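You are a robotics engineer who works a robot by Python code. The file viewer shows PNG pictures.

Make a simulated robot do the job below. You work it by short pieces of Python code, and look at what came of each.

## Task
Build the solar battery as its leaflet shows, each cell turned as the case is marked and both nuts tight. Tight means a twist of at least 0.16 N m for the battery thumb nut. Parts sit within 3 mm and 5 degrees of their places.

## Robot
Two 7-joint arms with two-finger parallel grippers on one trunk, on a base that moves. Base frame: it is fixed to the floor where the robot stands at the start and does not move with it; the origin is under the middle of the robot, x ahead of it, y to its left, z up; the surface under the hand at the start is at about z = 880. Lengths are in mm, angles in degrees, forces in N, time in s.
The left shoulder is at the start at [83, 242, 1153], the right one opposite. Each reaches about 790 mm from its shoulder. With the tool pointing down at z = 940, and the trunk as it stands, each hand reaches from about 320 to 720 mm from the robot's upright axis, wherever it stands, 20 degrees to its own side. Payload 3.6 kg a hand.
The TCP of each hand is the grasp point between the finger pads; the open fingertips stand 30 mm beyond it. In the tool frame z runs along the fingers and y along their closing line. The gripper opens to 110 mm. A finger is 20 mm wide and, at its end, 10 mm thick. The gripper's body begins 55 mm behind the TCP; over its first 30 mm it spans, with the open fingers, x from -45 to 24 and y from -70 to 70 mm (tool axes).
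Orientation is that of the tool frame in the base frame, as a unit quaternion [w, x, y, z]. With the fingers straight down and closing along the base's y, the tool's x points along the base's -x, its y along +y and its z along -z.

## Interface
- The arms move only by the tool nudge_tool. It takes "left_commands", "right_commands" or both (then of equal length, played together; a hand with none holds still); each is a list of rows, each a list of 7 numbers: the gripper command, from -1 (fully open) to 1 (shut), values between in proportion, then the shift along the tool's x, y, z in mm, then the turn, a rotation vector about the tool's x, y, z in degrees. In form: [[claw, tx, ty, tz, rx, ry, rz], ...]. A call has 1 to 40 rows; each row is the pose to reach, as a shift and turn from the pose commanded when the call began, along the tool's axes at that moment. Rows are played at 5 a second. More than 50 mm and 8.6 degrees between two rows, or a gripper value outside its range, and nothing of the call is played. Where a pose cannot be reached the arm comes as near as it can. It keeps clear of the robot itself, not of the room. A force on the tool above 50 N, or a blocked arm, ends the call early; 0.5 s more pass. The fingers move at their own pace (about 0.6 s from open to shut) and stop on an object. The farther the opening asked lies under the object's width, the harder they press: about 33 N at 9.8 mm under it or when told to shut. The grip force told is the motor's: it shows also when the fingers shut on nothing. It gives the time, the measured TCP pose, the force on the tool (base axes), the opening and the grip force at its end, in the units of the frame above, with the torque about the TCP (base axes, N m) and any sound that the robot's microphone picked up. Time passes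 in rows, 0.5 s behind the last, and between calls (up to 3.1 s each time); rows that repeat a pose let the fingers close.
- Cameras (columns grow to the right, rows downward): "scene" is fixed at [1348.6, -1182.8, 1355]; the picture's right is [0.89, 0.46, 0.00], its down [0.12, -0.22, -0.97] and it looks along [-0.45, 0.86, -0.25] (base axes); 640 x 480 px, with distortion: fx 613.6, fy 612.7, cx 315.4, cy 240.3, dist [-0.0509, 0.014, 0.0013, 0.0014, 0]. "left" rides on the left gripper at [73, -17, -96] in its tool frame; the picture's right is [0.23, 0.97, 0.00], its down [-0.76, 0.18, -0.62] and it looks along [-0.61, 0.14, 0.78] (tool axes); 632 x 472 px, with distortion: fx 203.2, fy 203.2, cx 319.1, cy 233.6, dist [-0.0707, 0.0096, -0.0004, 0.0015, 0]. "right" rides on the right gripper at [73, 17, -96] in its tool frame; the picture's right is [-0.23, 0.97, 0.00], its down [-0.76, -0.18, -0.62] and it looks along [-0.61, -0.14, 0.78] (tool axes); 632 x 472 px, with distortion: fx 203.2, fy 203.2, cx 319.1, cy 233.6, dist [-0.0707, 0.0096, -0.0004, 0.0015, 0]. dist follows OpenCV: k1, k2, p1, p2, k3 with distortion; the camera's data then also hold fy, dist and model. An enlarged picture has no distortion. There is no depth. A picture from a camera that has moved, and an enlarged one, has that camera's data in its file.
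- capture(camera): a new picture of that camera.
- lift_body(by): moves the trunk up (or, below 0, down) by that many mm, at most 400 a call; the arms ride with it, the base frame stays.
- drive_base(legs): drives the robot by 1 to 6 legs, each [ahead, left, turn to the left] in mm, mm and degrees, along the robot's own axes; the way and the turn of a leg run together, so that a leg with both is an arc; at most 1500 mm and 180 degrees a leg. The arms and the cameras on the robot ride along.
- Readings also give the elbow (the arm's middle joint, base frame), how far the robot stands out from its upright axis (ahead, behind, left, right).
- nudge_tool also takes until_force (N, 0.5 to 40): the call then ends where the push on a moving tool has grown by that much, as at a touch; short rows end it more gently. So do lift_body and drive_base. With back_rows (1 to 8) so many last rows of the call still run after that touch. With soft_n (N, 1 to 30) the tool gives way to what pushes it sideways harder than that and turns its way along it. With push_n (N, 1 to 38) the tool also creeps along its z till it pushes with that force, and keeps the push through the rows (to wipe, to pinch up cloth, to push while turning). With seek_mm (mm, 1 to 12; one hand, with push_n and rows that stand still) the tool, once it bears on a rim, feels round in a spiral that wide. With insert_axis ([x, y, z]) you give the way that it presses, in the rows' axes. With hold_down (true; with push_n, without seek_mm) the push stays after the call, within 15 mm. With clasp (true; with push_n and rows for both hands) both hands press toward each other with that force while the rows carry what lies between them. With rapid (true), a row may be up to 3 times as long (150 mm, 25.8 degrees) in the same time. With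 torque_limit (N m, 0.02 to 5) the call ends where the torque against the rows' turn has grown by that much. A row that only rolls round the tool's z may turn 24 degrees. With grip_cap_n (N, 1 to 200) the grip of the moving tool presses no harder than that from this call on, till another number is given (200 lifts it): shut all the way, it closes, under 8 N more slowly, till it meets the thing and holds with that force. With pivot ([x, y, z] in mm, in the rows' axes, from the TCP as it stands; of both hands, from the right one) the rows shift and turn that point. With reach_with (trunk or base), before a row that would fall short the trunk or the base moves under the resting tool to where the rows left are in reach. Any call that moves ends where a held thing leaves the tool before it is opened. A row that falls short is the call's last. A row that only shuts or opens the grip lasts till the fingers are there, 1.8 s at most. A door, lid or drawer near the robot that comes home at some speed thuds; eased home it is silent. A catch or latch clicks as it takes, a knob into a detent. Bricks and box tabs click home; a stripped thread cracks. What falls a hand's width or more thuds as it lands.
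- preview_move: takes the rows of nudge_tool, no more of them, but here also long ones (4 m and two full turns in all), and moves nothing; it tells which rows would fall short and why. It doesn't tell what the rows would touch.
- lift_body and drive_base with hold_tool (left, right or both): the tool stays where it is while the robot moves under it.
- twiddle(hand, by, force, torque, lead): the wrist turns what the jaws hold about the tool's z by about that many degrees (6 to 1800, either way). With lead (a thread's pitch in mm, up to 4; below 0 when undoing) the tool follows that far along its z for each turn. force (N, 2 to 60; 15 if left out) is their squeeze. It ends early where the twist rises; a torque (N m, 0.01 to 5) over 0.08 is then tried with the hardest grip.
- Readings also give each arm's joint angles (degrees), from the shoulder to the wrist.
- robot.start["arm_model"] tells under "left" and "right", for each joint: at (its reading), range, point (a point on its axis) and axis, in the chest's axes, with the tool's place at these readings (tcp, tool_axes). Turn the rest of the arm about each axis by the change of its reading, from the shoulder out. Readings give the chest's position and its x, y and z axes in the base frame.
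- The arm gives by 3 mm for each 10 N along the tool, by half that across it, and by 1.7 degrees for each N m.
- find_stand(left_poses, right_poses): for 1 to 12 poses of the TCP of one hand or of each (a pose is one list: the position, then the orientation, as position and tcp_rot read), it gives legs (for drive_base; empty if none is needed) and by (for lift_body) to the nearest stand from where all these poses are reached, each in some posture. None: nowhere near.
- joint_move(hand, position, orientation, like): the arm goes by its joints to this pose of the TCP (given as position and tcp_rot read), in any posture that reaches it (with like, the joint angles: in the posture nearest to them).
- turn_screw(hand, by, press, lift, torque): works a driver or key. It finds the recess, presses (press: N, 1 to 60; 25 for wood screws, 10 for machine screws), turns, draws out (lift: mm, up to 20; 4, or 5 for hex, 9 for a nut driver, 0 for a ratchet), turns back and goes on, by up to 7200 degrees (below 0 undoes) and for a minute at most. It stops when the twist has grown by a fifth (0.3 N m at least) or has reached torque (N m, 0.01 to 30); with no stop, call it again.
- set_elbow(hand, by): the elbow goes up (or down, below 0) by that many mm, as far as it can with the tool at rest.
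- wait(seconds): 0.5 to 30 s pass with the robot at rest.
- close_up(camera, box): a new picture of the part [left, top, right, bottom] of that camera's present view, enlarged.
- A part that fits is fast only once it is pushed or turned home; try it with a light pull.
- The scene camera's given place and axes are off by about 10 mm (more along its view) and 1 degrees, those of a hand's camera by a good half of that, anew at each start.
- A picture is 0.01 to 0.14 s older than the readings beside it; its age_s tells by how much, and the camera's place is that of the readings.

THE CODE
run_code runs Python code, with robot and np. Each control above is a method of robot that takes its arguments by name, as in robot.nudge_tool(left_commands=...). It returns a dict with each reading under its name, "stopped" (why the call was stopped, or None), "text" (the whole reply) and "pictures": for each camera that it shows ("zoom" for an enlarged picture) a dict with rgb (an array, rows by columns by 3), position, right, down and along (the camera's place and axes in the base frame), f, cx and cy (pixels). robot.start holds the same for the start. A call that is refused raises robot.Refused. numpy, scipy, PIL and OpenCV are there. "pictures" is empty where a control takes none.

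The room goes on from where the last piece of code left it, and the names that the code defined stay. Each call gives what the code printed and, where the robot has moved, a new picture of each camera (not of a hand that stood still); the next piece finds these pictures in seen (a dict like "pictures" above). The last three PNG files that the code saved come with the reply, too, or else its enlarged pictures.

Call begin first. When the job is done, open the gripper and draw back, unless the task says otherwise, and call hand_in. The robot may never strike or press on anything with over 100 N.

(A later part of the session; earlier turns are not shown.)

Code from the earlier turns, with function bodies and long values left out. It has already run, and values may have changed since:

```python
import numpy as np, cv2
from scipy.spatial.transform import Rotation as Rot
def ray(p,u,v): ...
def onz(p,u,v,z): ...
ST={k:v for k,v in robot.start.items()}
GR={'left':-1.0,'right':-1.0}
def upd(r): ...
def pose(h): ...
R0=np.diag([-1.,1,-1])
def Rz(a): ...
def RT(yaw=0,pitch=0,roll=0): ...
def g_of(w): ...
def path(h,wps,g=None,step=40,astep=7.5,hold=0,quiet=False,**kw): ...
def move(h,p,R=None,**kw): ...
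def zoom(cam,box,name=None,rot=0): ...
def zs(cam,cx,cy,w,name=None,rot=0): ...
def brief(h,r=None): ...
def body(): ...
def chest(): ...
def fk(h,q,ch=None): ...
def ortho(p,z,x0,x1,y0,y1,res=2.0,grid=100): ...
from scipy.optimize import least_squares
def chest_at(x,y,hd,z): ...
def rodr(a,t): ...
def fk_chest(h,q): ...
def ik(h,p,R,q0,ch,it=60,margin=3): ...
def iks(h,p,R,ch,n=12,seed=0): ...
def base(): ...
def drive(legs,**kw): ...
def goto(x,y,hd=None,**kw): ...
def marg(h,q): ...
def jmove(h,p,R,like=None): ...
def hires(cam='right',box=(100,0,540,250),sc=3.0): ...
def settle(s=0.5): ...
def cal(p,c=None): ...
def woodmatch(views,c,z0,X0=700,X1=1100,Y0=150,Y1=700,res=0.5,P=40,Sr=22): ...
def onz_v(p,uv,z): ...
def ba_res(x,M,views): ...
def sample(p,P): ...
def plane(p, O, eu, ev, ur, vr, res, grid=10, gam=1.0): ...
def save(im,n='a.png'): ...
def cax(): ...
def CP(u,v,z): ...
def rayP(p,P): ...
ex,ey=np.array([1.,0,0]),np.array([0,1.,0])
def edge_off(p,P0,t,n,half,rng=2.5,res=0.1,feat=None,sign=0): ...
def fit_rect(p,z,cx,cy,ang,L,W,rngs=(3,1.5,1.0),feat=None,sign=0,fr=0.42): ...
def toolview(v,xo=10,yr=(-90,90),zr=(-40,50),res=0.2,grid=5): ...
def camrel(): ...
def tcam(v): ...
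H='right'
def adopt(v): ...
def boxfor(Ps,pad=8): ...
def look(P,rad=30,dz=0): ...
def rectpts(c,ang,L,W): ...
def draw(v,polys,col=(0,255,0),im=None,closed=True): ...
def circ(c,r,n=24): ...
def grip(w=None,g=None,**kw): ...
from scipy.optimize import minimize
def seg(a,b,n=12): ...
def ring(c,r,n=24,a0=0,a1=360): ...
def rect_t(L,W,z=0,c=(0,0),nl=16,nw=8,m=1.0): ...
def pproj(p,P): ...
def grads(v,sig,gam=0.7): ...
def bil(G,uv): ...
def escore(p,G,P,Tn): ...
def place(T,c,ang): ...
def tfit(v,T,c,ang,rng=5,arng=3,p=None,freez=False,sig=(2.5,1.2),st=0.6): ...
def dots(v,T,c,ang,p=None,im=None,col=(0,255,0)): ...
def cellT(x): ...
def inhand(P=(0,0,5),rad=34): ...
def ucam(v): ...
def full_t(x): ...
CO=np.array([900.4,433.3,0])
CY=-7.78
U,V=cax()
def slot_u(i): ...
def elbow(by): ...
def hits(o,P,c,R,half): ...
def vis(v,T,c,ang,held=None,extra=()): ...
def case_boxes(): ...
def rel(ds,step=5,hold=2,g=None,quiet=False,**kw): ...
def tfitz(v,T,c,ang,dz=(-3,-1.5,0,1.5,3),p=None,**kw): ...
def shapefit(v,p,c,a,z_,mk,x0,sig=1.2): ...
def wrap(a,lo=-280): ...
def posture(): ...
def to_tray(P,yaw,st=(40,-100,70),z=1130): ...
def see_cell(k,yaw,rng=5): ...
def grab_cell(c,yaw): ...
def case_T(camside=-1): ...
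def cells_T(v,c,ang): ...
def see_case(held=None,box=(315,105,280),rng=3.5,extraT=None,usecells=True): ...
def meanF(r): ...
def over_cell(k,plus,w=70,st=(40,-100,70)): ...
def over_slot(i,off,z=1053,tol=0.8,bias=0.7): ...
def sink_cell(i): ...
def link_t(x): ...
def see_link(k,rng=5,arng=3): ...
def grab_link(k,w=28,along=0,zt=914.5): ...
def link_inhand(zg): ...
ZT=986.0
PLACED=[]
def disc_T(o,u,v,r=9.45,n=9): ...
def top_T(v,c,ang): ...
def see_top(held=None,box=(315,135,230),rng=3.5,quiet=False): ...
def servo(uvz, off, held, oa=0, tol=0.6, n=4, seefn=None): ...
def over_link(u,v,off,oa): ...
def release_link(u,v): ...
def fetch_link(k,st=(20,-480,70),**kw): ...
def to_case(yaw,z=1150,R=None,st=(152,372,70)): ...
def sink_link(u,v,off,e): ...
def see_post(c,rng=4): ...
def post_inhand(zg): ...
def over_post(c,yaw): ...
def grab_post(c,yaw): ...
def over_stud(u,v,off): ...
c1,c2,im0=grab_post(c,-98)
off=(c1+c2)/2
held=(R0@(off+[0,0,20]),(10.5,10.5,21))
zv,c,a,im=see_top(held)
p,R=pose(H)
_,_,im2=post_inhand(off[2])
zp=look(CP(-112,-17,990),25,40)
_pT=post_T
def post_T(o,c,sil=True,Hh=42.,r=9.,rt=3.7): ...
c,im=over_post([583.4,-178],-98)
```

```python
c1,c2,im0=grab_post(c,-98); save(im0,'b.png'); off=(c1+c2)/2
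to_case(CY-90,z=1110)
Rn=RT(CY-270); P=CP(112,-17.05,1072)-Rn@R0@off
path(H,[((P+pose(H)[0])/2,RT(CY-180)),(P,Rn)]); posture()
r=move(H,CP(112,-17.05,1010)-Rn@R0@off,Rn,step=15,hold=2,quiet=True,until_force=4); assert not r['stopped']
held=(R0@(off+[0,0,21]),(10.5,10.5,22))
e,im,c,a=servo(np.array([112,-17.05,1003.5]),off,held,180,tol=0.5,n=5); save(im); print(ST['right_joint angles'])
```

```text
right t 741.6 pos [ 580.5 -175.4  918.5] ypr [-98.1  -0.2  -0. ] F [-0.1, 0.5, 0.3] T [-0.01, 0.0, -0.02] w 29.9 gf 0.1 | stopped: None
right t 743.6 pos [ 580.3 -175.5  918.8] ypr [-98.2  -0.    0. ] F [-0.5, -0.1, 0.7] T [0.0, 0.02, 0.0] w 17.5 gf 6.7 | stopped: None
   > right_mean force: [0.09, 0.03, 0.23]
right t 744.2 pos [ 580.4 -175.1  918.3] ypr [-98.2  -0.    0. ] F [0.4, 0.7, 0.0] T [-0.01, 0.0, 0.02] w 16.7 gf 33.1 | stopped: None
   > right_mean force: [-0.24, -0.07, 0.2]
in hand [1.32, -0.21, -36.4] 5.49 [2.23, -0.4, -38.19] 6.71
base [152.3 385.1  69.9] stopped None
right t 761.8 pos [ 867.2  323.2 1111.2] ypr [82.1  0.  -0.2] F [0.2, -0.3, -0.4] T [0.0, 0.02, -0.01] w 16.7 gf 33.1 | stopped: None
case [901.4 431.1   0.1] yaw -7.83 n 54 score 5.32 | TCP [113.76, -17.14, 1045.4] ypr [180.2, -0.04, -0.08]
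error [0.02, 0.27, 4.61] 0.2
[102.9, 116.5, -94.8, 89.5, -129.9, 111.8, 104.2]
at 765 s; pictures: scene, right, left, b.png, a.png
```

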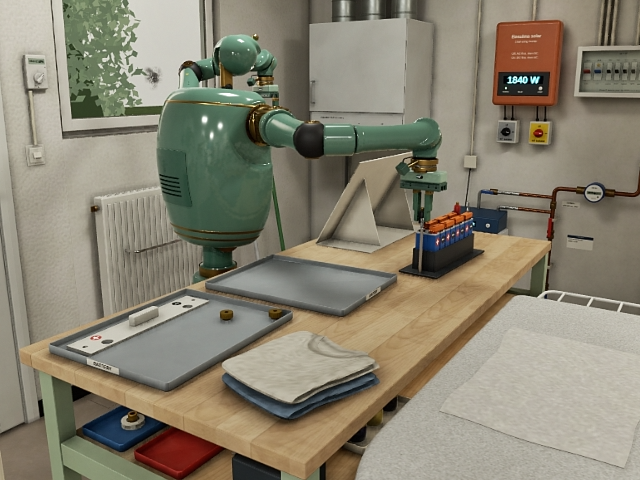

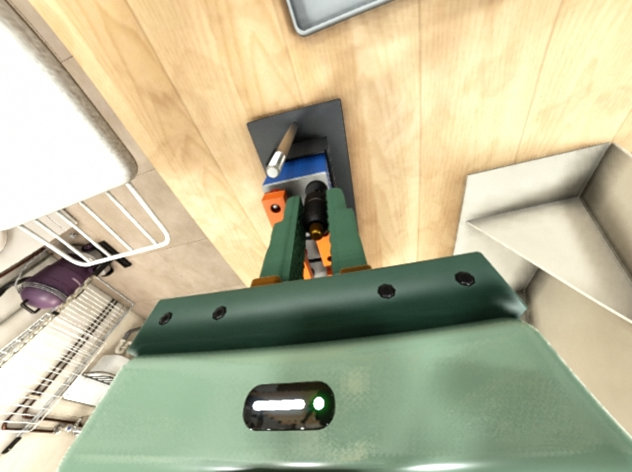

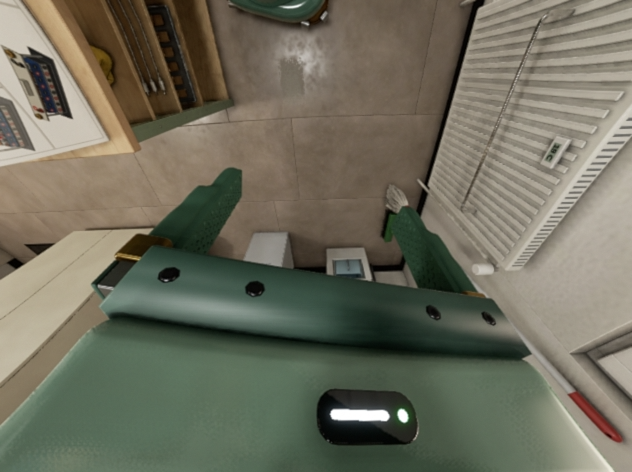

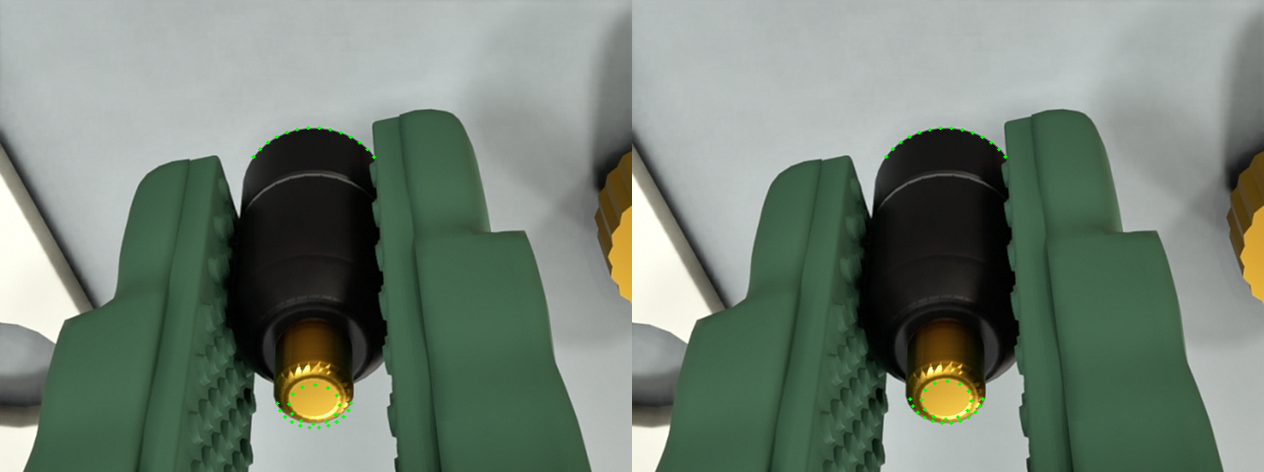

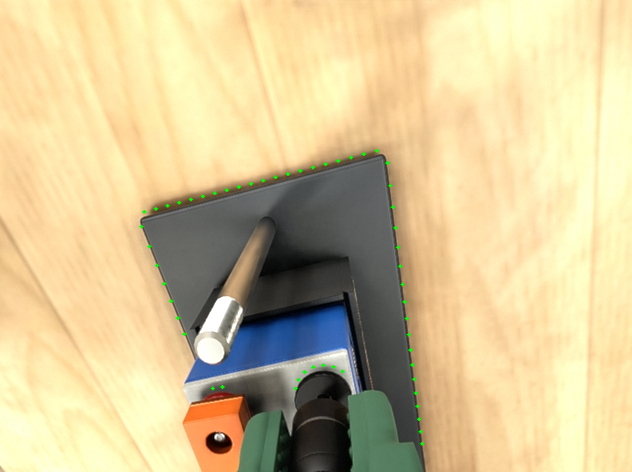

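```python
def see_end(held=None,box=(315,135,200),rng=4.0):
    z=zs(H,*box); adopt(z); Rc=Rz(CY-90); o=Rz(90-CY)@(cal(z)['position']-CO); sg=np.sign(o[0])
    occ=case_boxes()[-2:]+[(CP(u,v,zc),Rc,hs) for u,v,zc,hs in PLACED]
    u=sg*112
    T=np.vstack([vis(z,np.vstack([seg([-165,55,886],[165,55,886],40),seg([-165,-55,886],[165,-55,886],40)]),CO,CY-90,held,case_boxes()+occ),
       vis(z,np.vstack([disc_T(o,u,17.05,n=12),disc_T(o,u,-17.05,n=12),seg([u+sg*13.6,-26,ZT-3.2],[u+sg*13.6,26,ZT-3.2],24)]),CO,CY-90,held,occ),ring([sg*150,0,1031],3.05,14)])
    c,a,s=tfit(z,T,CO,CY-90,rng=rng,arng=0,st=0.4,sig=(2.0,1.2))
    pv=cal(z); G=grads(z,1.2); p,R=pose(H); piv=np.array([p[0],p[1],0])
    def un(x): return piv+Rz(x[2])@(c-piv)+[x[0],x[1],x[3]],a+x[2]
    best=None
    for z0 in(-1.2,0,1.2):
        x0=np.array([0,0,0,z0]); s=minimize(lambda x:-escore(pv,G,*place(T,*un(x)))+0.01*x[3]**2,x0,method='Nelder-Mead',options=dict(initial_simplex=np.vstack([x0,x0+0.3*np.eye(4)]),xatol=0.02,fatol=1e-4))
        if best is None or s.fun<best.fun: best=s
    s=best; c,a=un(s.x); print('case',c,'yaw',round(a+90,2),'n',len(T),'score',round(-s.fun,2),'| TCP',np.round(Rz(-a)@(p-c),2).tolist())
    return z,c,a,dots(z,T,c,a)
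e,im,c,a=servo(np.array([112,-17.05,1003.5]),off,held,180,tol=0.5,n=5,seefn=see_end); save(im)
```

```text
case [901.5 432.5   0.7] yaw -7.67 n 75 score 6.44 | TCP [115.12, -17.38, 1044.82]
case [900.8 432.7   1.4] yaw -7.67 n 73 score 6.39 | TCP [114.0, -17.92, 1041.46]
error [0.21, -0.49, 0.67] 0.01
at 766 s; pictures: scene, right, a.png
```

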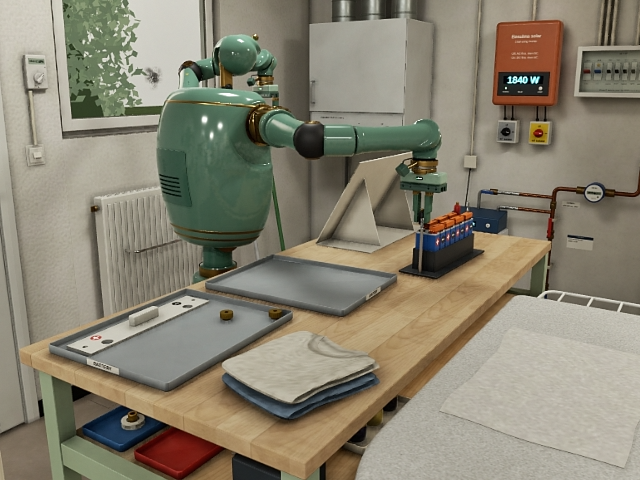

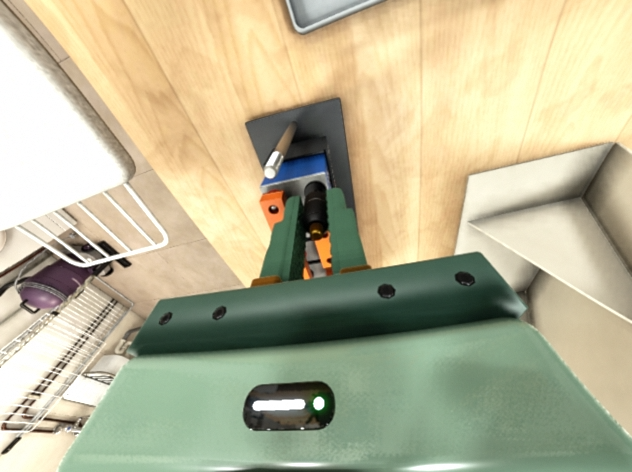

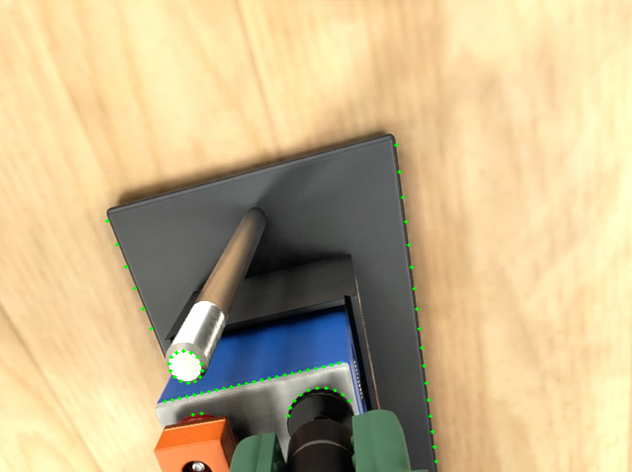

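```python
r=rel([0,0,-19],step=1.5,hold=2,until_force=5)
zv,c,a,im=see_end(held); p,R=pose(H); print(Rz(-a)@(p+R@R0@off-c))
_,_,im2=post_inhand(off[2]); save(np.hstack([im,im2[:,632:]]))
zoom('scene',[395,180,485,260],'b.png');
```

```text
right t 769.1 pos [ 868.2  323.9 1028. ] ypr [82.3 -0.1 -0.2] F [0.1, 0.6, 0.7] T [-0.01, 0.02, -0.03] w 16.7 gf 32.8 | stopped: stopped in row 14 (right hand): the force on the tool changed by as much as was asked; the commanded pose now lies on the row's line, as far along as the tool got
   > stopped in row 14 (right hand): the force on the tool changed by as much as was asked; the commanded pose now lies on the row's line, as far along as the tool got
case [901.  432.3   0.9] yaw -7.76 n 54 score 6.13 | TCP [113.09, -17.08, 1025.64]
[111.3 -16.7 988.3]
in hand [1.54, -0.36, -37.29] 3.6 [1.76, -0.38, -37.7] 3.65
at 769 s; pictures: scene, right, a.png, b.png
```

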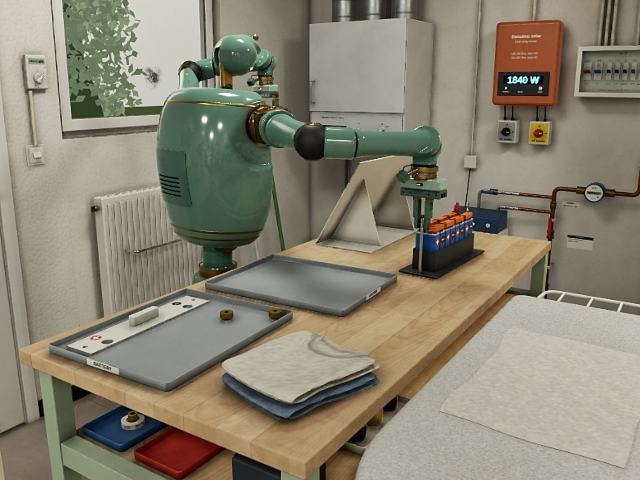

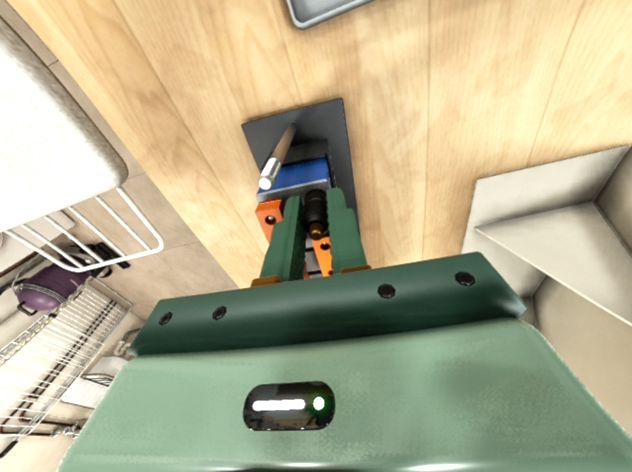

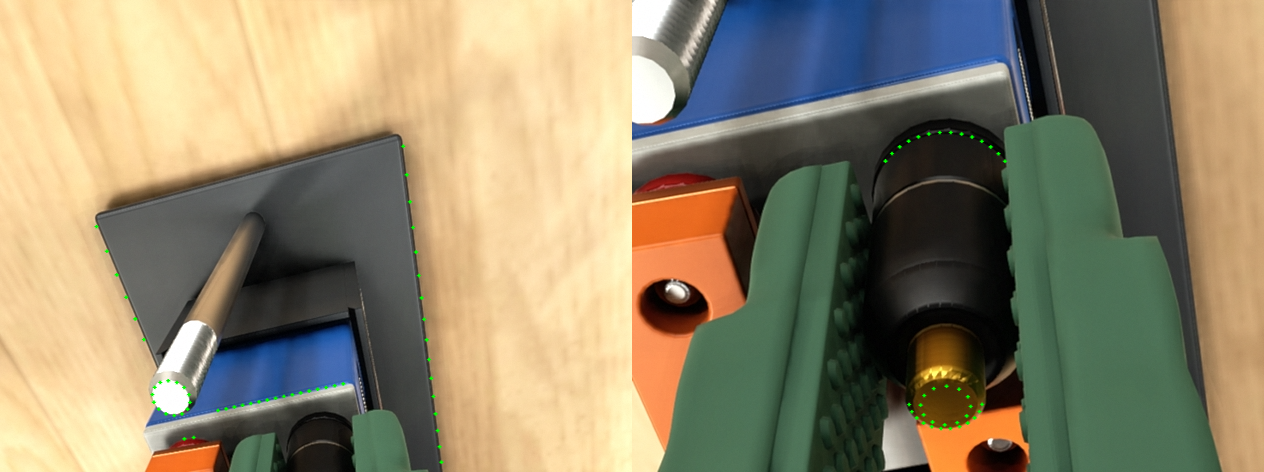

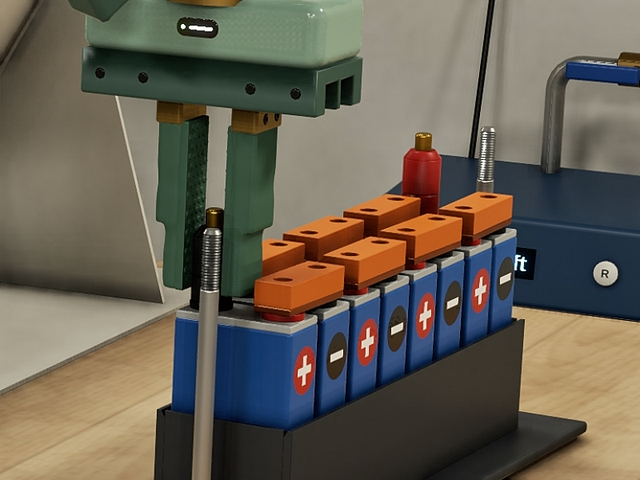

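```python
r=rel([0,0,-3],step=1,until_force=10); grip(24.5); rel([0,0,65],step=8,hold=1,quiet=True); PLACED.append((112,-17.05,1010,(9.5,9.5,22)))
path(H,[(CP(60,0,1110),RT(CY-225)),(CP(0,0,1100),RT(CY-180))],g=g_of(72)); posture()
move(H,CP(0,0,1076),RT(CY-180),hold=2,step=10); print(ST['right_joint angles'])
REF=hires(box=(60,20,570,290),sc=3.6); adopt(REF); save(cv2.resize(REF['rgb'],None,fx=0.7,fy=0.7,interpolation=cv2.INTER_AREA))
```

```text
right t 770.2 pos [ 868.1  324.1 1028. ] ypr [82.3 -0.1 -0.2] F [0.6, -1.2, 6.4] T [-0.02, 0.01, -0.03] w 16.7 gf 33.2 | stopped: None
   > right_mean force: [-0.55, -0.88, 5.73]
right t 771.2 pos [ 868.4  325.6 1026.2] ypr [82.3 -0.1 -0.1] F [-0.7, -0.1, 0.4] T [-0.02, -0.01, 0.01] w 25.0 gf 0.0 | stopped: None
   > right_mean force: [-0.07, -0.23, 0.6]
right t 776.5 pos [ 902.6  433.9 1099.3] ypr [172.1   0.2   0.2] F [0.0, -0.1, 0.0] T [-0.03, 0.02, 0.01] w 72.3 gf 0.1 | stopped: None
right t 777.5 pos [ 897.9  433.4 1074.5] ypr [172.1  -0.2  -0.1] F [-1.3, -0.4, -0.7] T [0.0, 0.04, -0.01] w 72.3 gf 0.1 | stopped: None
   > right_mean force: [-0.54, 0.05, -0.53]
[79.2, 98.3, -73.2, 77.6, -123.8, 110.6, 21.7]
at 778 s; pictures: scene, right, a.png
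```

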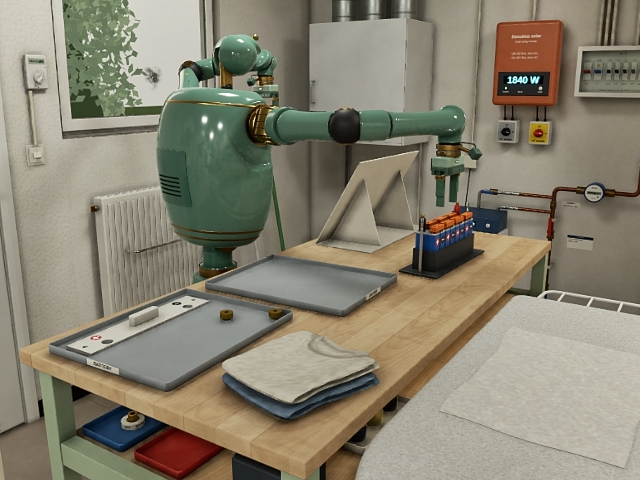

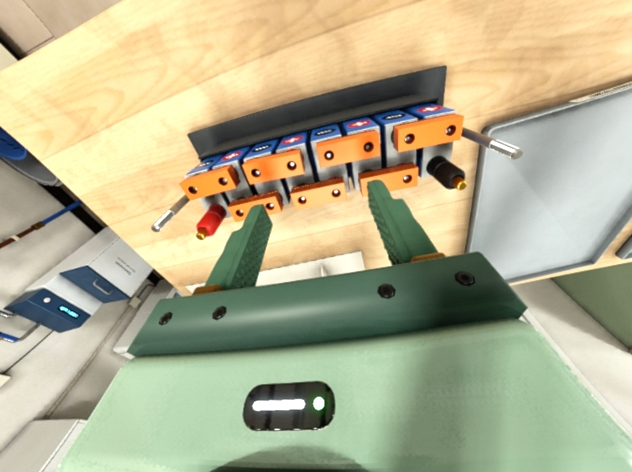

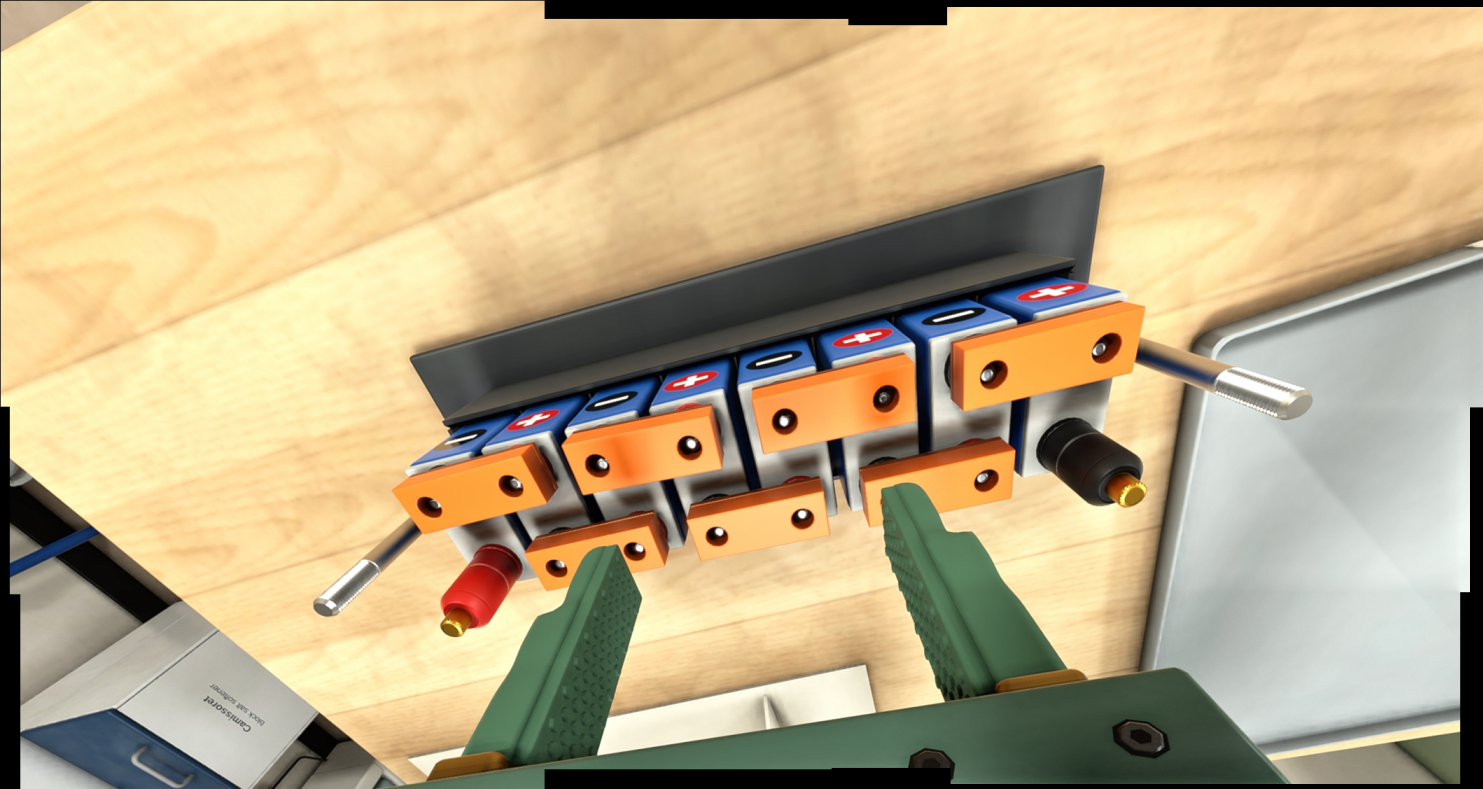

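```python
pv=cal(REF); toC=lambda P:Rz(90-CY)@(np.array(P)-CO)
for n,(u,v) in dict(rodL=(324,608),rodR=(1296,404),postL=(452,629),postR=(1131,495)).items(): print(n,toC(onz(pv,u/.7,v/.7,1031)))
for n,(u,v) in dict(L=(410,357),R=(1103,166)).items(): print(n,toC(onz(pv,u/.7,v/.7,886)))
ims=[plane(pv,CP(u,v,1031),U,V,(-10,10),(-10,10),0.08,2) for u,v in((-150,0),(150,0),(-112,-17),(112,-17))]
save(np.hstack(ims),'b.png')
to_tray([500,-317],-182,st=(-60,-520,70),z=1110)
move(H,[505,-317,1000],RT(-182),hold=2); LV=hires(box=(60,20,570,260),sc=3.0); adopt(LV)
save(plane(cal(LV),[0,0,888],-ey,ex,(140,500),(440,560),0.25,10))
```

```text
rodL [-149.1    0.6 1031. ]
rodR [ 147.5    1.4 1031. ]
postL [-112.4  -17.3 1031. ]
postR [ 110.5  -16.5 1031. ]
L [-164.2   53.8  886. ]
R [163.1  54.4 886. ]
base [ -62.  -516.8   69.3] stopped None
right t 785.5 pos [ 501.2 -318.9 1110.4] ypr [178.2  -0.2   0.2] F [-0.1, 0.5, 0.8] T [0.0, 0.01, 0.01] w 72.3 gf 0.1 | stopped: None
[80.7, 84.1, -63.4, 109.4, -133.0, 127.2, 51.0] [490.3, -600.9, 1241.7]
right t 786.7 pos [ 503.5 -316.7  998.9] ypr [178.4  -0.    0. ] F [0.1, -0.5, -0.4] T [0.0, -0.01, 0.04] w 72.3 gf 0.2 | stopped: None
   > right_mean force: [0.36, 0.58, -1.07]
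at 787 s; pictures: scene, right, left, b.png, a.png
```

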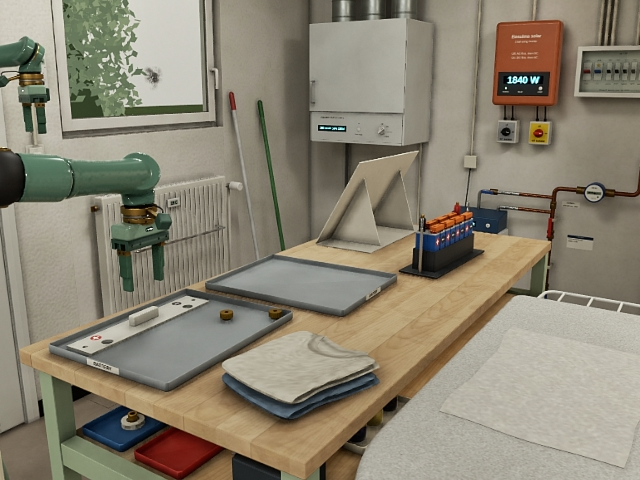

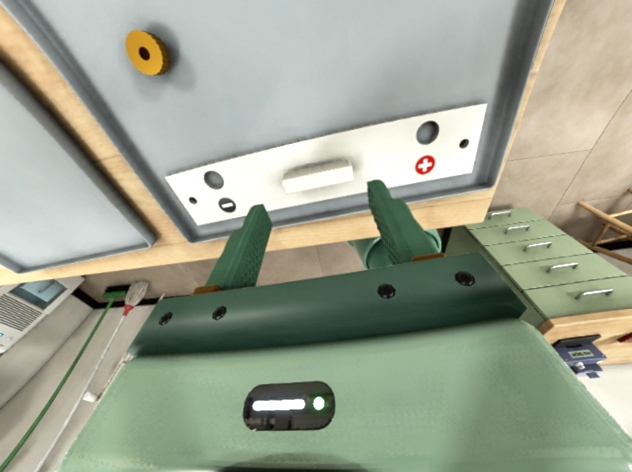

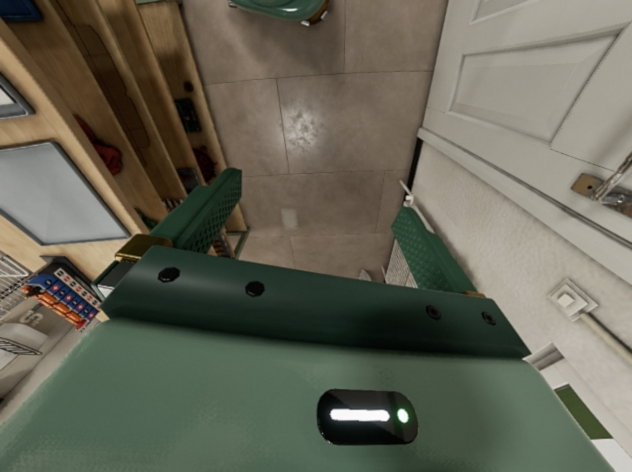

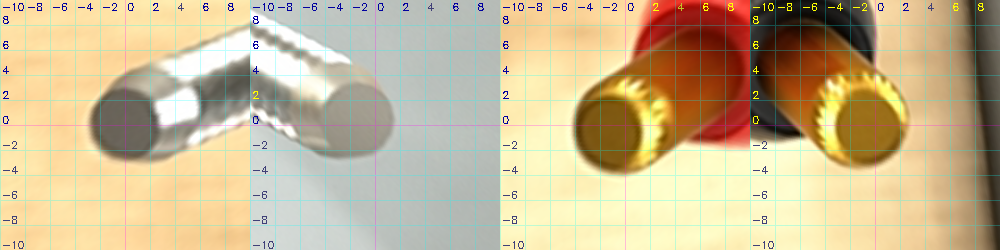

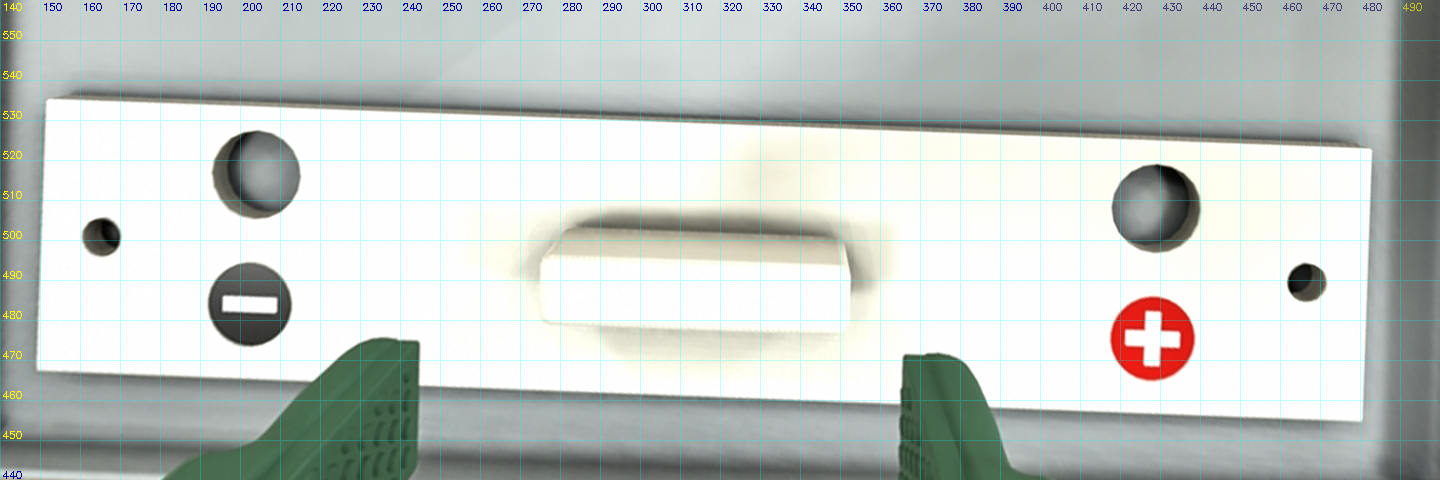

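```python
path(H,[([500,-316,1000],RT(-120)),([497,-316,1000],RT(-60)),([495.2,-316,975],RT(-2.2))],g=g_of(86),hold=2); print(ST['right_joint angles'])
# lid frame: +x away from the '+' end, so it equals U once placed; post holes at y=-17
LID_T=np.vstack([ring([150,0,0],4.75,20),ring([-150,0,0],4.75,20),ring([112,-17.1,0],10.9,24),ring([-112,-17.1,0],10.9,24),rect_t(330,68,nl=16,nw=10)])
def see_lid(c,a,rng=4):
    v=hires(box=(70,60,560,280),sc=2.6); adopt(v); c,a,s=tfit(v,LID_T,c,a,rng=rng,arng=0.01,st=0.6,sig=(1.8,1.0),freez=True); p,R=pose(H)
    print('lid',c,round(a,2),round(s,2),'in tool',R.T@(c-p)); return v,c,a
v,cl,al=see_lid([495.2,-316,888.5],87.8); save(dots(v,LID_T,cl,al))
```

```text
right t 792.3 pos [ 495.3 -314.4  974.6] ypr [-2.6  0.  -0.1] F [-0.2, -0.2, 0.3] T [-0.02, 0.02, -0.01] w 86.2 gf 0.0 | stopped: None
   > right_mean force: [0.12, -0.08, 0.37]
[71.8, 83.1, -78.7, 108.7, -125.3, 94.8, -110.8]
lid [ 495.4 -317.2  888.8] 87.85 7.8 in tool [-0.   0.4 85.6]
at 792 s; pictures: scene, right, a.png
```

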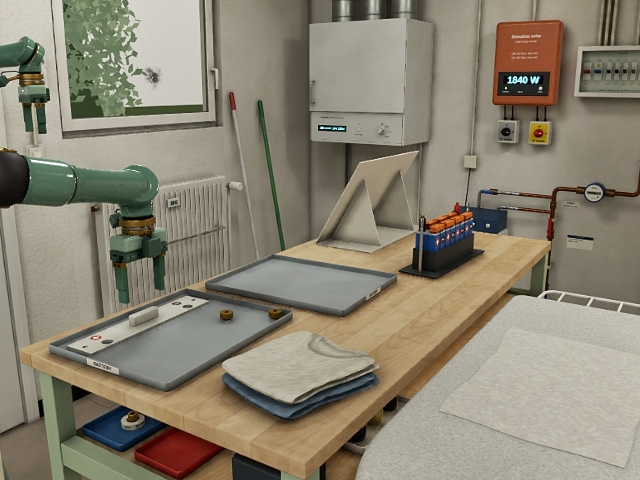

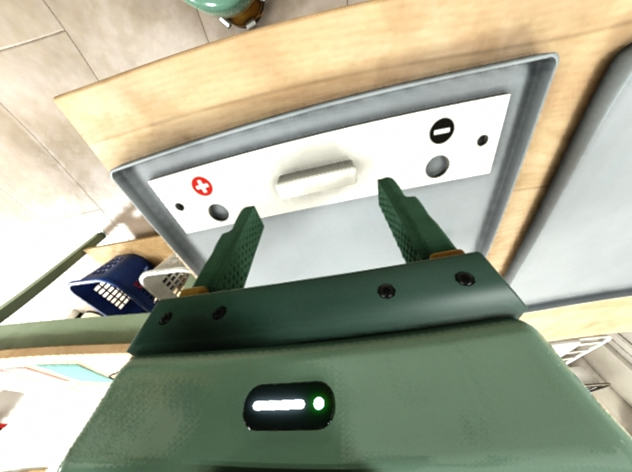

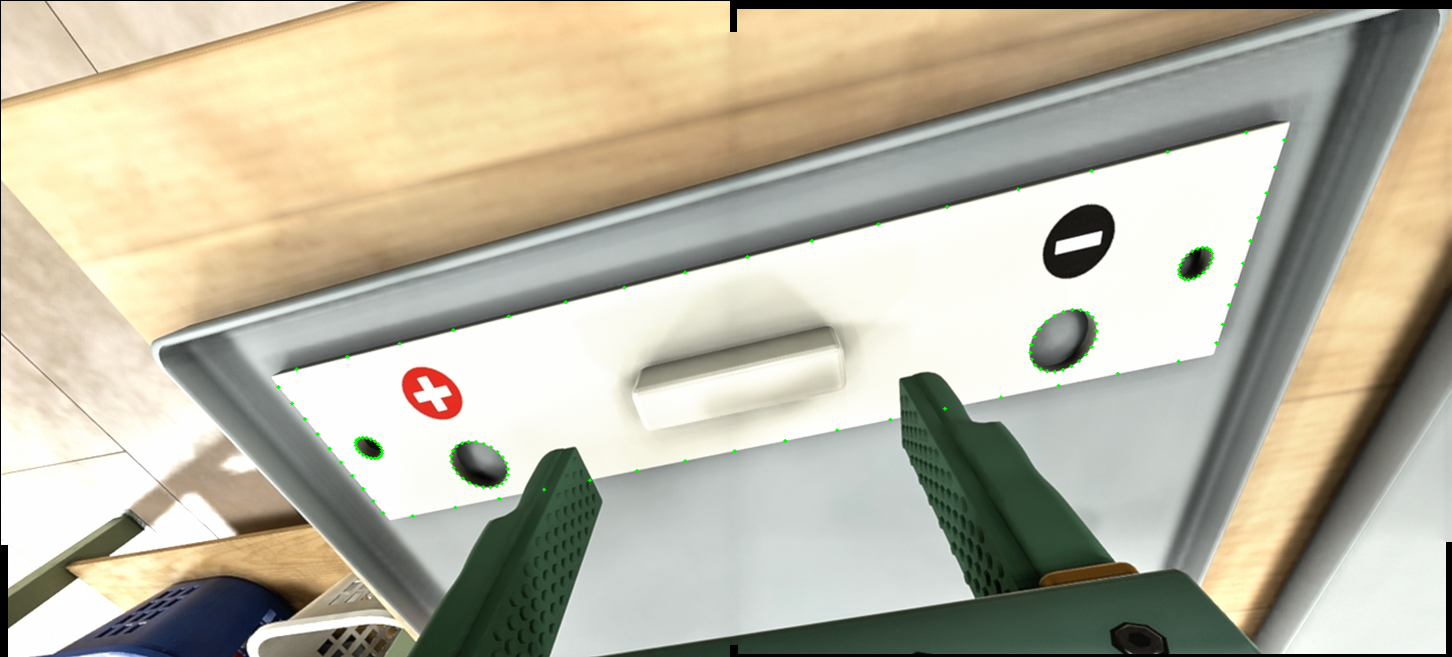

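```python
r=move(H,[cl[0],cl[1],921],RT(al-90),step=6,hold=1,until_force=4); assert not r['stopped']
grip(g=1,grip_cap_n=6); grip(g=1,grip_cap_n=200)
r=rel([0,0,45],step=5,hold=3)
def fit6(v,p,T,c,R,sigs=(2.0,1.0),free=(0,1,2,3,4,5),prior=0):
    c=np.array(c,float); free=list(free)
    def un(x):
        y=np.zeros(6);y[free]=x; return c+y[:3],Rot.from_rotvec(np.radians(y[3:]*0.4)).as_matrix()@R
    x=np.zeros(len(free))
    for sg in sigs:
        G=grads(v,sg)
        def f(x): cc,RR=un(x); return -escore(p,G,T[:,:3]@RR.T+cc,T[:,3:]@RR.T)+prior*np.sum(x**2)
        for _ in range(2): s=minimize(f,x,method='Nelder-Mead',options=dict(initial_simplex=np.vstack([x,x+0.5*np.eye(len(x))]),xatol=0.01,fatol=1e-5,maxiter=3000)); x=s.x
    return (*un(x),-s.fun)
def dots6(v,p,T,c,R,im=None,col=(0,255,0)):
    im=v['rgb'].copy() if im is None else im
    for u in pproj(p,T[:,:3]@R.T+c): cv2.circle(im,tuple(int(round(x*16)) for x in u),20,col,-1,cv2.LINE_AA,4)
    return im
def lid_inhand(v,c0=None,R0_=None):
    pu=ucam(v)
    if c0 is None: c0,a0,_=tfitz(v,LID_T,[0,0,-32.5],90,p=pu,dz=(-2,0,2),rng=3,arng=1.5,sig=(2,1.2)); R0_=Rz(a0)
    P=LID_T[:,:3]@R0_.T+c0; w=ST['right_gripper_width']; ok=np.ones(len(P),bool)
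    for s in(1,-1): ok&=~hits(pu['position'],P,np.array([0,s*(w/2+7),15]),np.eye(3),(12,9,47))
    ok&=~hits(pu['position'],P,c0+[0,0,10],np.eye(3),(9,36,11)); T=LID_T[ok]
    c,R,s=fit6(v,pu,T,c0,R0_); print('lid in hand',np.round(c,2).tolist(),'yaw,pitch,roll',np.round(Rot.from_matrix(R@Rz(-90)).as_euler('ZYX',degrees=True),2).tolist(),round(s,2))
    return c,R,dots6(v,pu,T,c,R)
v=hires(box=(70,60,560,280),sc=3.2); adopt(v); lc,lR,im=lid_inhand(v); save(cv2.resize(im,None,fx=0.8,fy=0.8,interpolation=cv2.INTER_AREA))
```

```text
right t 795.0 pos [ 494.9 -316.3  920.2] ypr [-2.1  0.  -0.1] F [0.0, 0.3, 0.9] T [0.02, 0.03, -0.02] w 86.2 gf 0.2 | stopped: None
right t 796.5 pos [ 494.5 -316.2  919.8] ypr [-2.1  0.  -0.2] F [-0.5, -0.3, 0.2] T [0.08, -0.01, -0.02] w 70.1 gf 5.3 | stopped: None
   > right_mean force: [-0.1, 0.13, 0.09]
right t 797.0 pos [ 494.8 -315.9  919.8] ypr [-2.1  0.  -0.2] F [0.8, 0.2, -0.2] T [0.01, 0.04, -0.03] w 69.4 gf 31.9 | stopped: None
   > right_mean force: [-0.45, 0.23, -0.03]
right t 799.5 pos [ 496.3 -314.6  967.1] ypr [-2.1  0.  -0.2] F [-0.3, 0.4, -2.6] T [0.01, 0.01, -0.01] w 69.3 gf 32.4 | stopped: None
   > right_mean force: [0.0, -0.39, -2.02]
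lid in hand [0.19, -0.09, -31.65] yaw,pitch,roll [0.05, -0.01, 0.35] 5.92
at 800 s; pictures: scene, right, a.png
```

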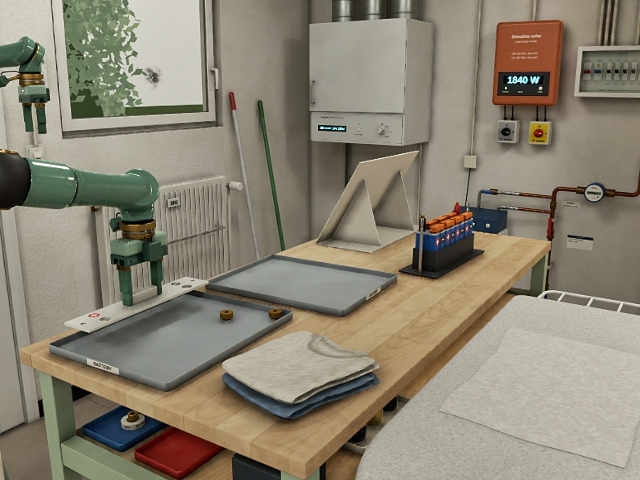

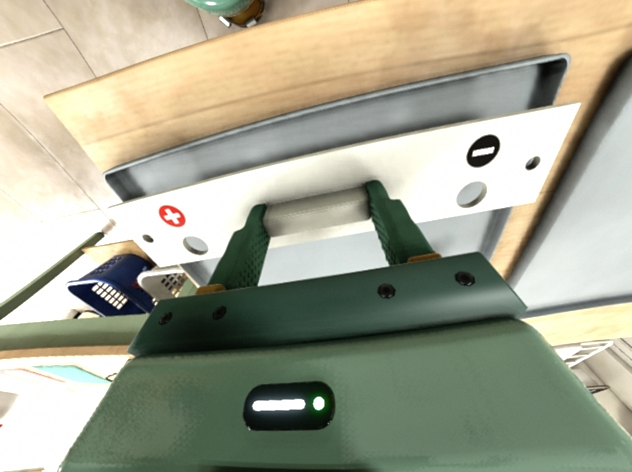

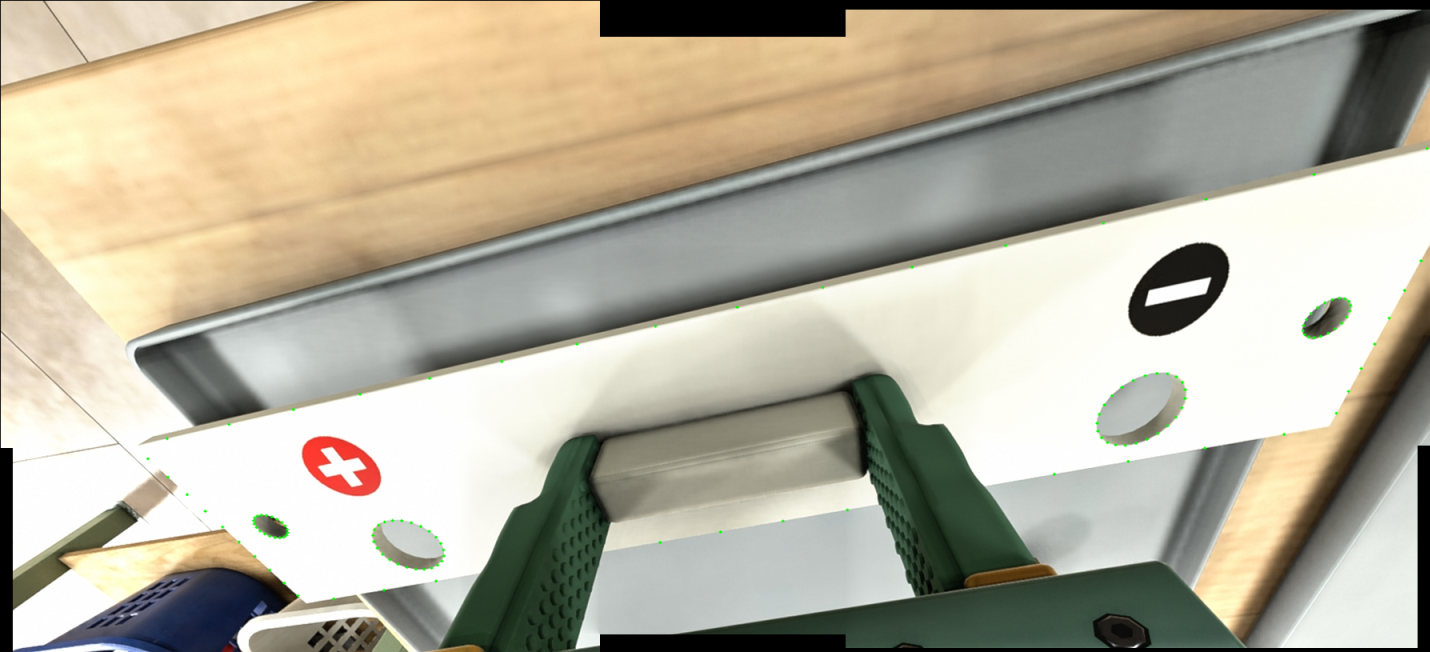

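```python
p,R=pose(H)
path(H,[([p[0],p[1],1060],RT(-2.2)),([620,-400,1115],RT(-60)),([666,-460,1115],RT(-120))],astep=5)
path(H,[([666,-479,1115],RT(CY-180))],astep=5)
to_case(CY-180,z=1115)
move(H,CP(0,0,1100),RT(CY-180),step=15,hold=2); posture(); print(ST['right_joint angles'])
```

```text
right t 805.6 pos [ 665.4 -459.7 1112.8] ypr [-120.3   -0.2   -0. ] F [-0.1, 0.2, -1.9] T [0.01, -0.03, -0.03] w 69.3 gf 32.5 | stopped: None
right t 809.0 pos [ 666.  -477.8 1115.5] ypr [172.5   0.2  -0.1] F [-0.8, 0.2, -2.3] T [0.01, 0.0, 0.02] w 69.3 gf 32.0 | stopped: None
base [157.7 370.2  69.8] stopped None
right t 821.3 pos [ 899.6  432.8 1100. ] ypr [171.9   0.2   0. ] F [0.5, 0.0, -2.8] T [0.03, 0.01, 0.04] w 69.3 gf 32.2 | stopped: None
   > right_mean force: [0.21, 0.04, -1.86]
[82.1, 95.1, -67.8, 75.9, -132.9, 122.2, 16.4]
at 821 s; pictures: scene, right, left
```

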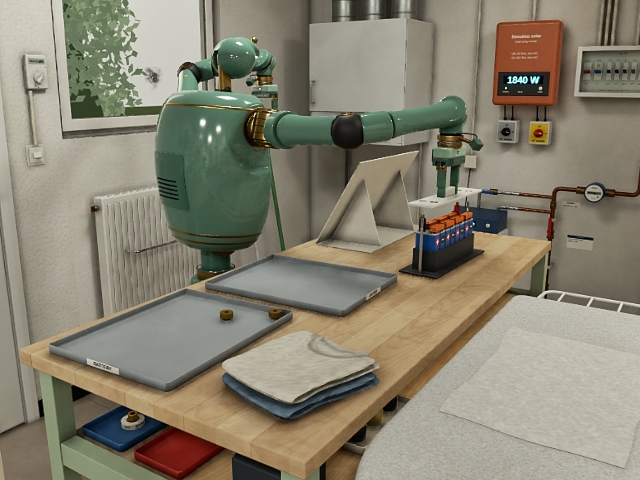

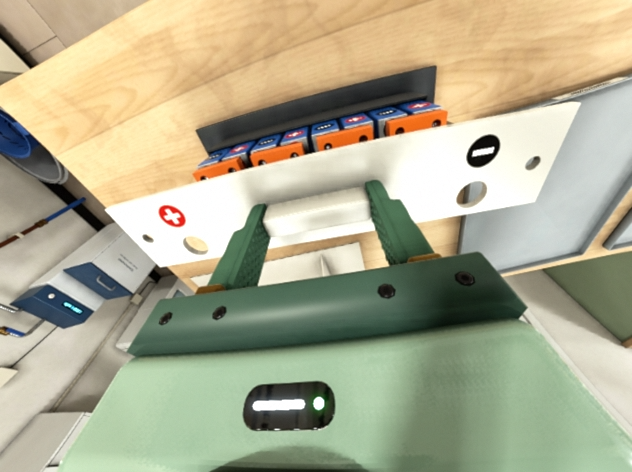

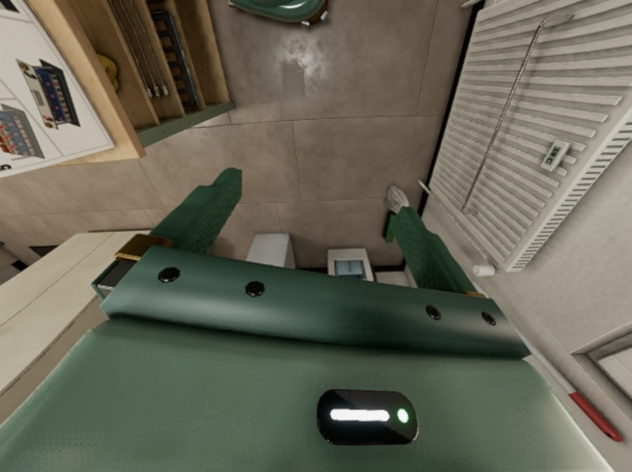

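```python
RODS=np.array([CP(-150.7,-0.1,1030.5),CP(149.3,0.3,1030.5)])
pr=cal(REF)
def bp(im): g=im[...,2].astype('f4')*0.6+im[...,1].astype('f4')*0.4; return cv2.GaussianBlur(g,(0,0),1.2)-cv2.GaussianBlur(g,(0,0),6)
gR=bp(REF['rgb']); imr=REF['rgb'].astype(int)
wood=cv2.erode(((imr[...,0]>170)&(imr[...,0]-imr[...,2]>25)&(imr[...,0]-imr[...,1]<50)&(imr[...,2]>100)).astype('u1'),np.ones((9,9),'u1'))
FP=[];PH=34
for i in range(80,gR.shape[0]-80,45):
    for j in range(80,gR.shape[1]-80,45):
        if wood[i-PH:i+PH+1,j-PH:j+PH+1].all():
            P=onz(pr,j,i,880); q=toC(P)
            if 60<q[1]<175 and abs(q[0])<260: FP.append((i,j,PH,P,1.0))
for P in [CP(slot_u(k),28,968) for k in range(2,9)]+[CP(-164,54,886),CP(164,54,886)]:
    j,i=np.round(pproj(pr,P)).astype(int)
    if P[2]>900:
        o,d=ray(pr,j,i); P=o+d*(28-toC(o)[1])/(d@V); FP.append((i,j,20,P,4.0))
    else: FP.append((i,j,22,onz(pr,j,i,886),4.0))
def locate(v):
    pv=cal(v); g=bp(v['rgb']); X=[];uv=[];W=[]
    for i,j,h,P,w in FP:
        u0,v0=np.round(pproj(pv,P)).astype(int); S_=18
        if min(u0,v0)<h+S_+1 or v0+h+S_+1>=g.shape[0] or u0+h+S_+1>=g.shape[1]: continue
        cc=cv2.matchTemplate(g[v0-h-S_:v0+h+S_+1,u0-h-S_:u0+h+S_+1],gR[i-h:i+h+1,j-h:j+h+1],cv2.TM_CCOEFF_NORMED); k,l=np.unravel_index(cc.argmax(),cc.shape)
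        if cc[k,l]<0.65 or min(k,l)<1 or max(k,l)>2*S_-1: continue
        w_=cc[k-1:k+2,l-1:l+2]; Hh=np.array([[w_[2,1]+w_[0,1]-2*w_[1,1],(w_[2,2]+w_[0,0]-w_[0,2]-w_[2,0])/4],[0,w_[1,2]+w_[1,0]-2*w_[1,1]]]);Hh[1,0]=Hh[0,1]
        if np.linalg.eigvalsh(-Hh)[0]<0.002: continue
        d=-np.linalg.solve(Hh,[(w_[2,1]-w_[0,1])/2,(w_[1,2]-w_[1,0])/2]); X.append(P);uv.append([u0+l-S_+d[1],v0+k-S_+d[0]]);W.append(w)
    X,uv,W=map(np.array,(X,uv,W))
    def mk(x):
        M=Rot.from_rotvec(np.radians(x[3:])).as_matrix(); q=dict(pv); q.update(position=pv['position']+x[:3],right=M@pv['right'],down=M@pv['down'],along=M@pv['along']); return q
    f=lambda x:np.r_[((pproj(mk(x),X)-uv)*W[:,None]**.5).ravel(),x[:3]*0.2,x[3:]*1.0]
    s=least_squares(f,np.zeros(6),loss='soft_l1',f_scale=0.7); res=np.linalg.norm(pproj(mk(s.x),X)-uv,axis=1)
    print('  located with',len(X),'(strong',int((W>1).sum()),') median res px',round(np.median(res),2),'corr',np.round(s.x,2).tolist())
    return s.x,pv
def lid_state():
    global lc,lR
    v=hires(box=(60,20,570,290),sc=3.6); p,R=adopt(v); x,pv=locate(v); M=Rot.from_rotvec(np.radians(x[3:])).as_matrix()
    lc,lR,im=lid_inhand(v,lc,lR)
    p2=pv['position']+x[:3]+M@(p-pv['position']); R2=M@R
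    holes=np.array([p2+R2@R0@(lc+lR@[s*150,0,-6]) for s in(-1,1)]); e=np.array([Rz(90-CY)@d for d in holes-RODS])
    tilt=np.degrees((R2@R0@lR)[:,2]@V)
    print('  hole - rod: +end',np.round(e[0],2).tolist(),' -end',np.round(e[1],2).tolist(),'cross tilt',round(tilt,2))
    return e,R2,tilt,im
def lid_fix(e,R2,tilt,gap):
    # turn and shift (case axes) that null the errors, about the lid's middle
    Rc=Rz(CY-90); w=np.array([np.radians(tilt),(e[1,2]-e[0,2])/300,-(e[1,1]-e[0,1])/300]); d=-e.mean(0)+[0,0,gap]
    w=Rc@w; d=Rc@d+np.cross(w,[0,0,37.6])
    row=[GR[H]]+[float(x) for x in R2.T@d]+[float(x) for x in np.degrees(R2.T@w)]
    r=upd(robot.nudge_tool(right_commands=[row]*3)); return r
r=move(H,CP(0,0,1076),RT(CY-180),step=6,hold=3,until_force=3)
e,R2,tilt,im=lid_state(); save(cv2.resize(im,None,fx=0.6,fy=0.6,interpolation=cv2.INTER_AREA))
zoom('scene',[395,170,495,250],'b.png');
```

```text
right t 823.3 pos [ 898.9  433.7 1075.2] ypr [172.4   0.   -0.2] F [0.8, 0.0, -2.3] T [0.04, 0.03, 0.02] w 69.3 gf 31.5 | stopped: None
   > right_mean force: [0.07, -0.01, -2.15]
  located with 249 (strong 9 ) median res px 0.13 corr [-1.39, 1.1, -0.86, 0.0, 0.04, 0.01]
lid in hand [0.19, -0.08, -31.73] yaw,pitch,roll [0.08, -0.05, 0.37] 5.39
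  hole - rod: +end [-0.37, -1.38, 5.43]  -end [-0.38, 0.27, 6.04] cross tilt -0.08
at 823 s; pictures: scene, right, a.png, b.png
```

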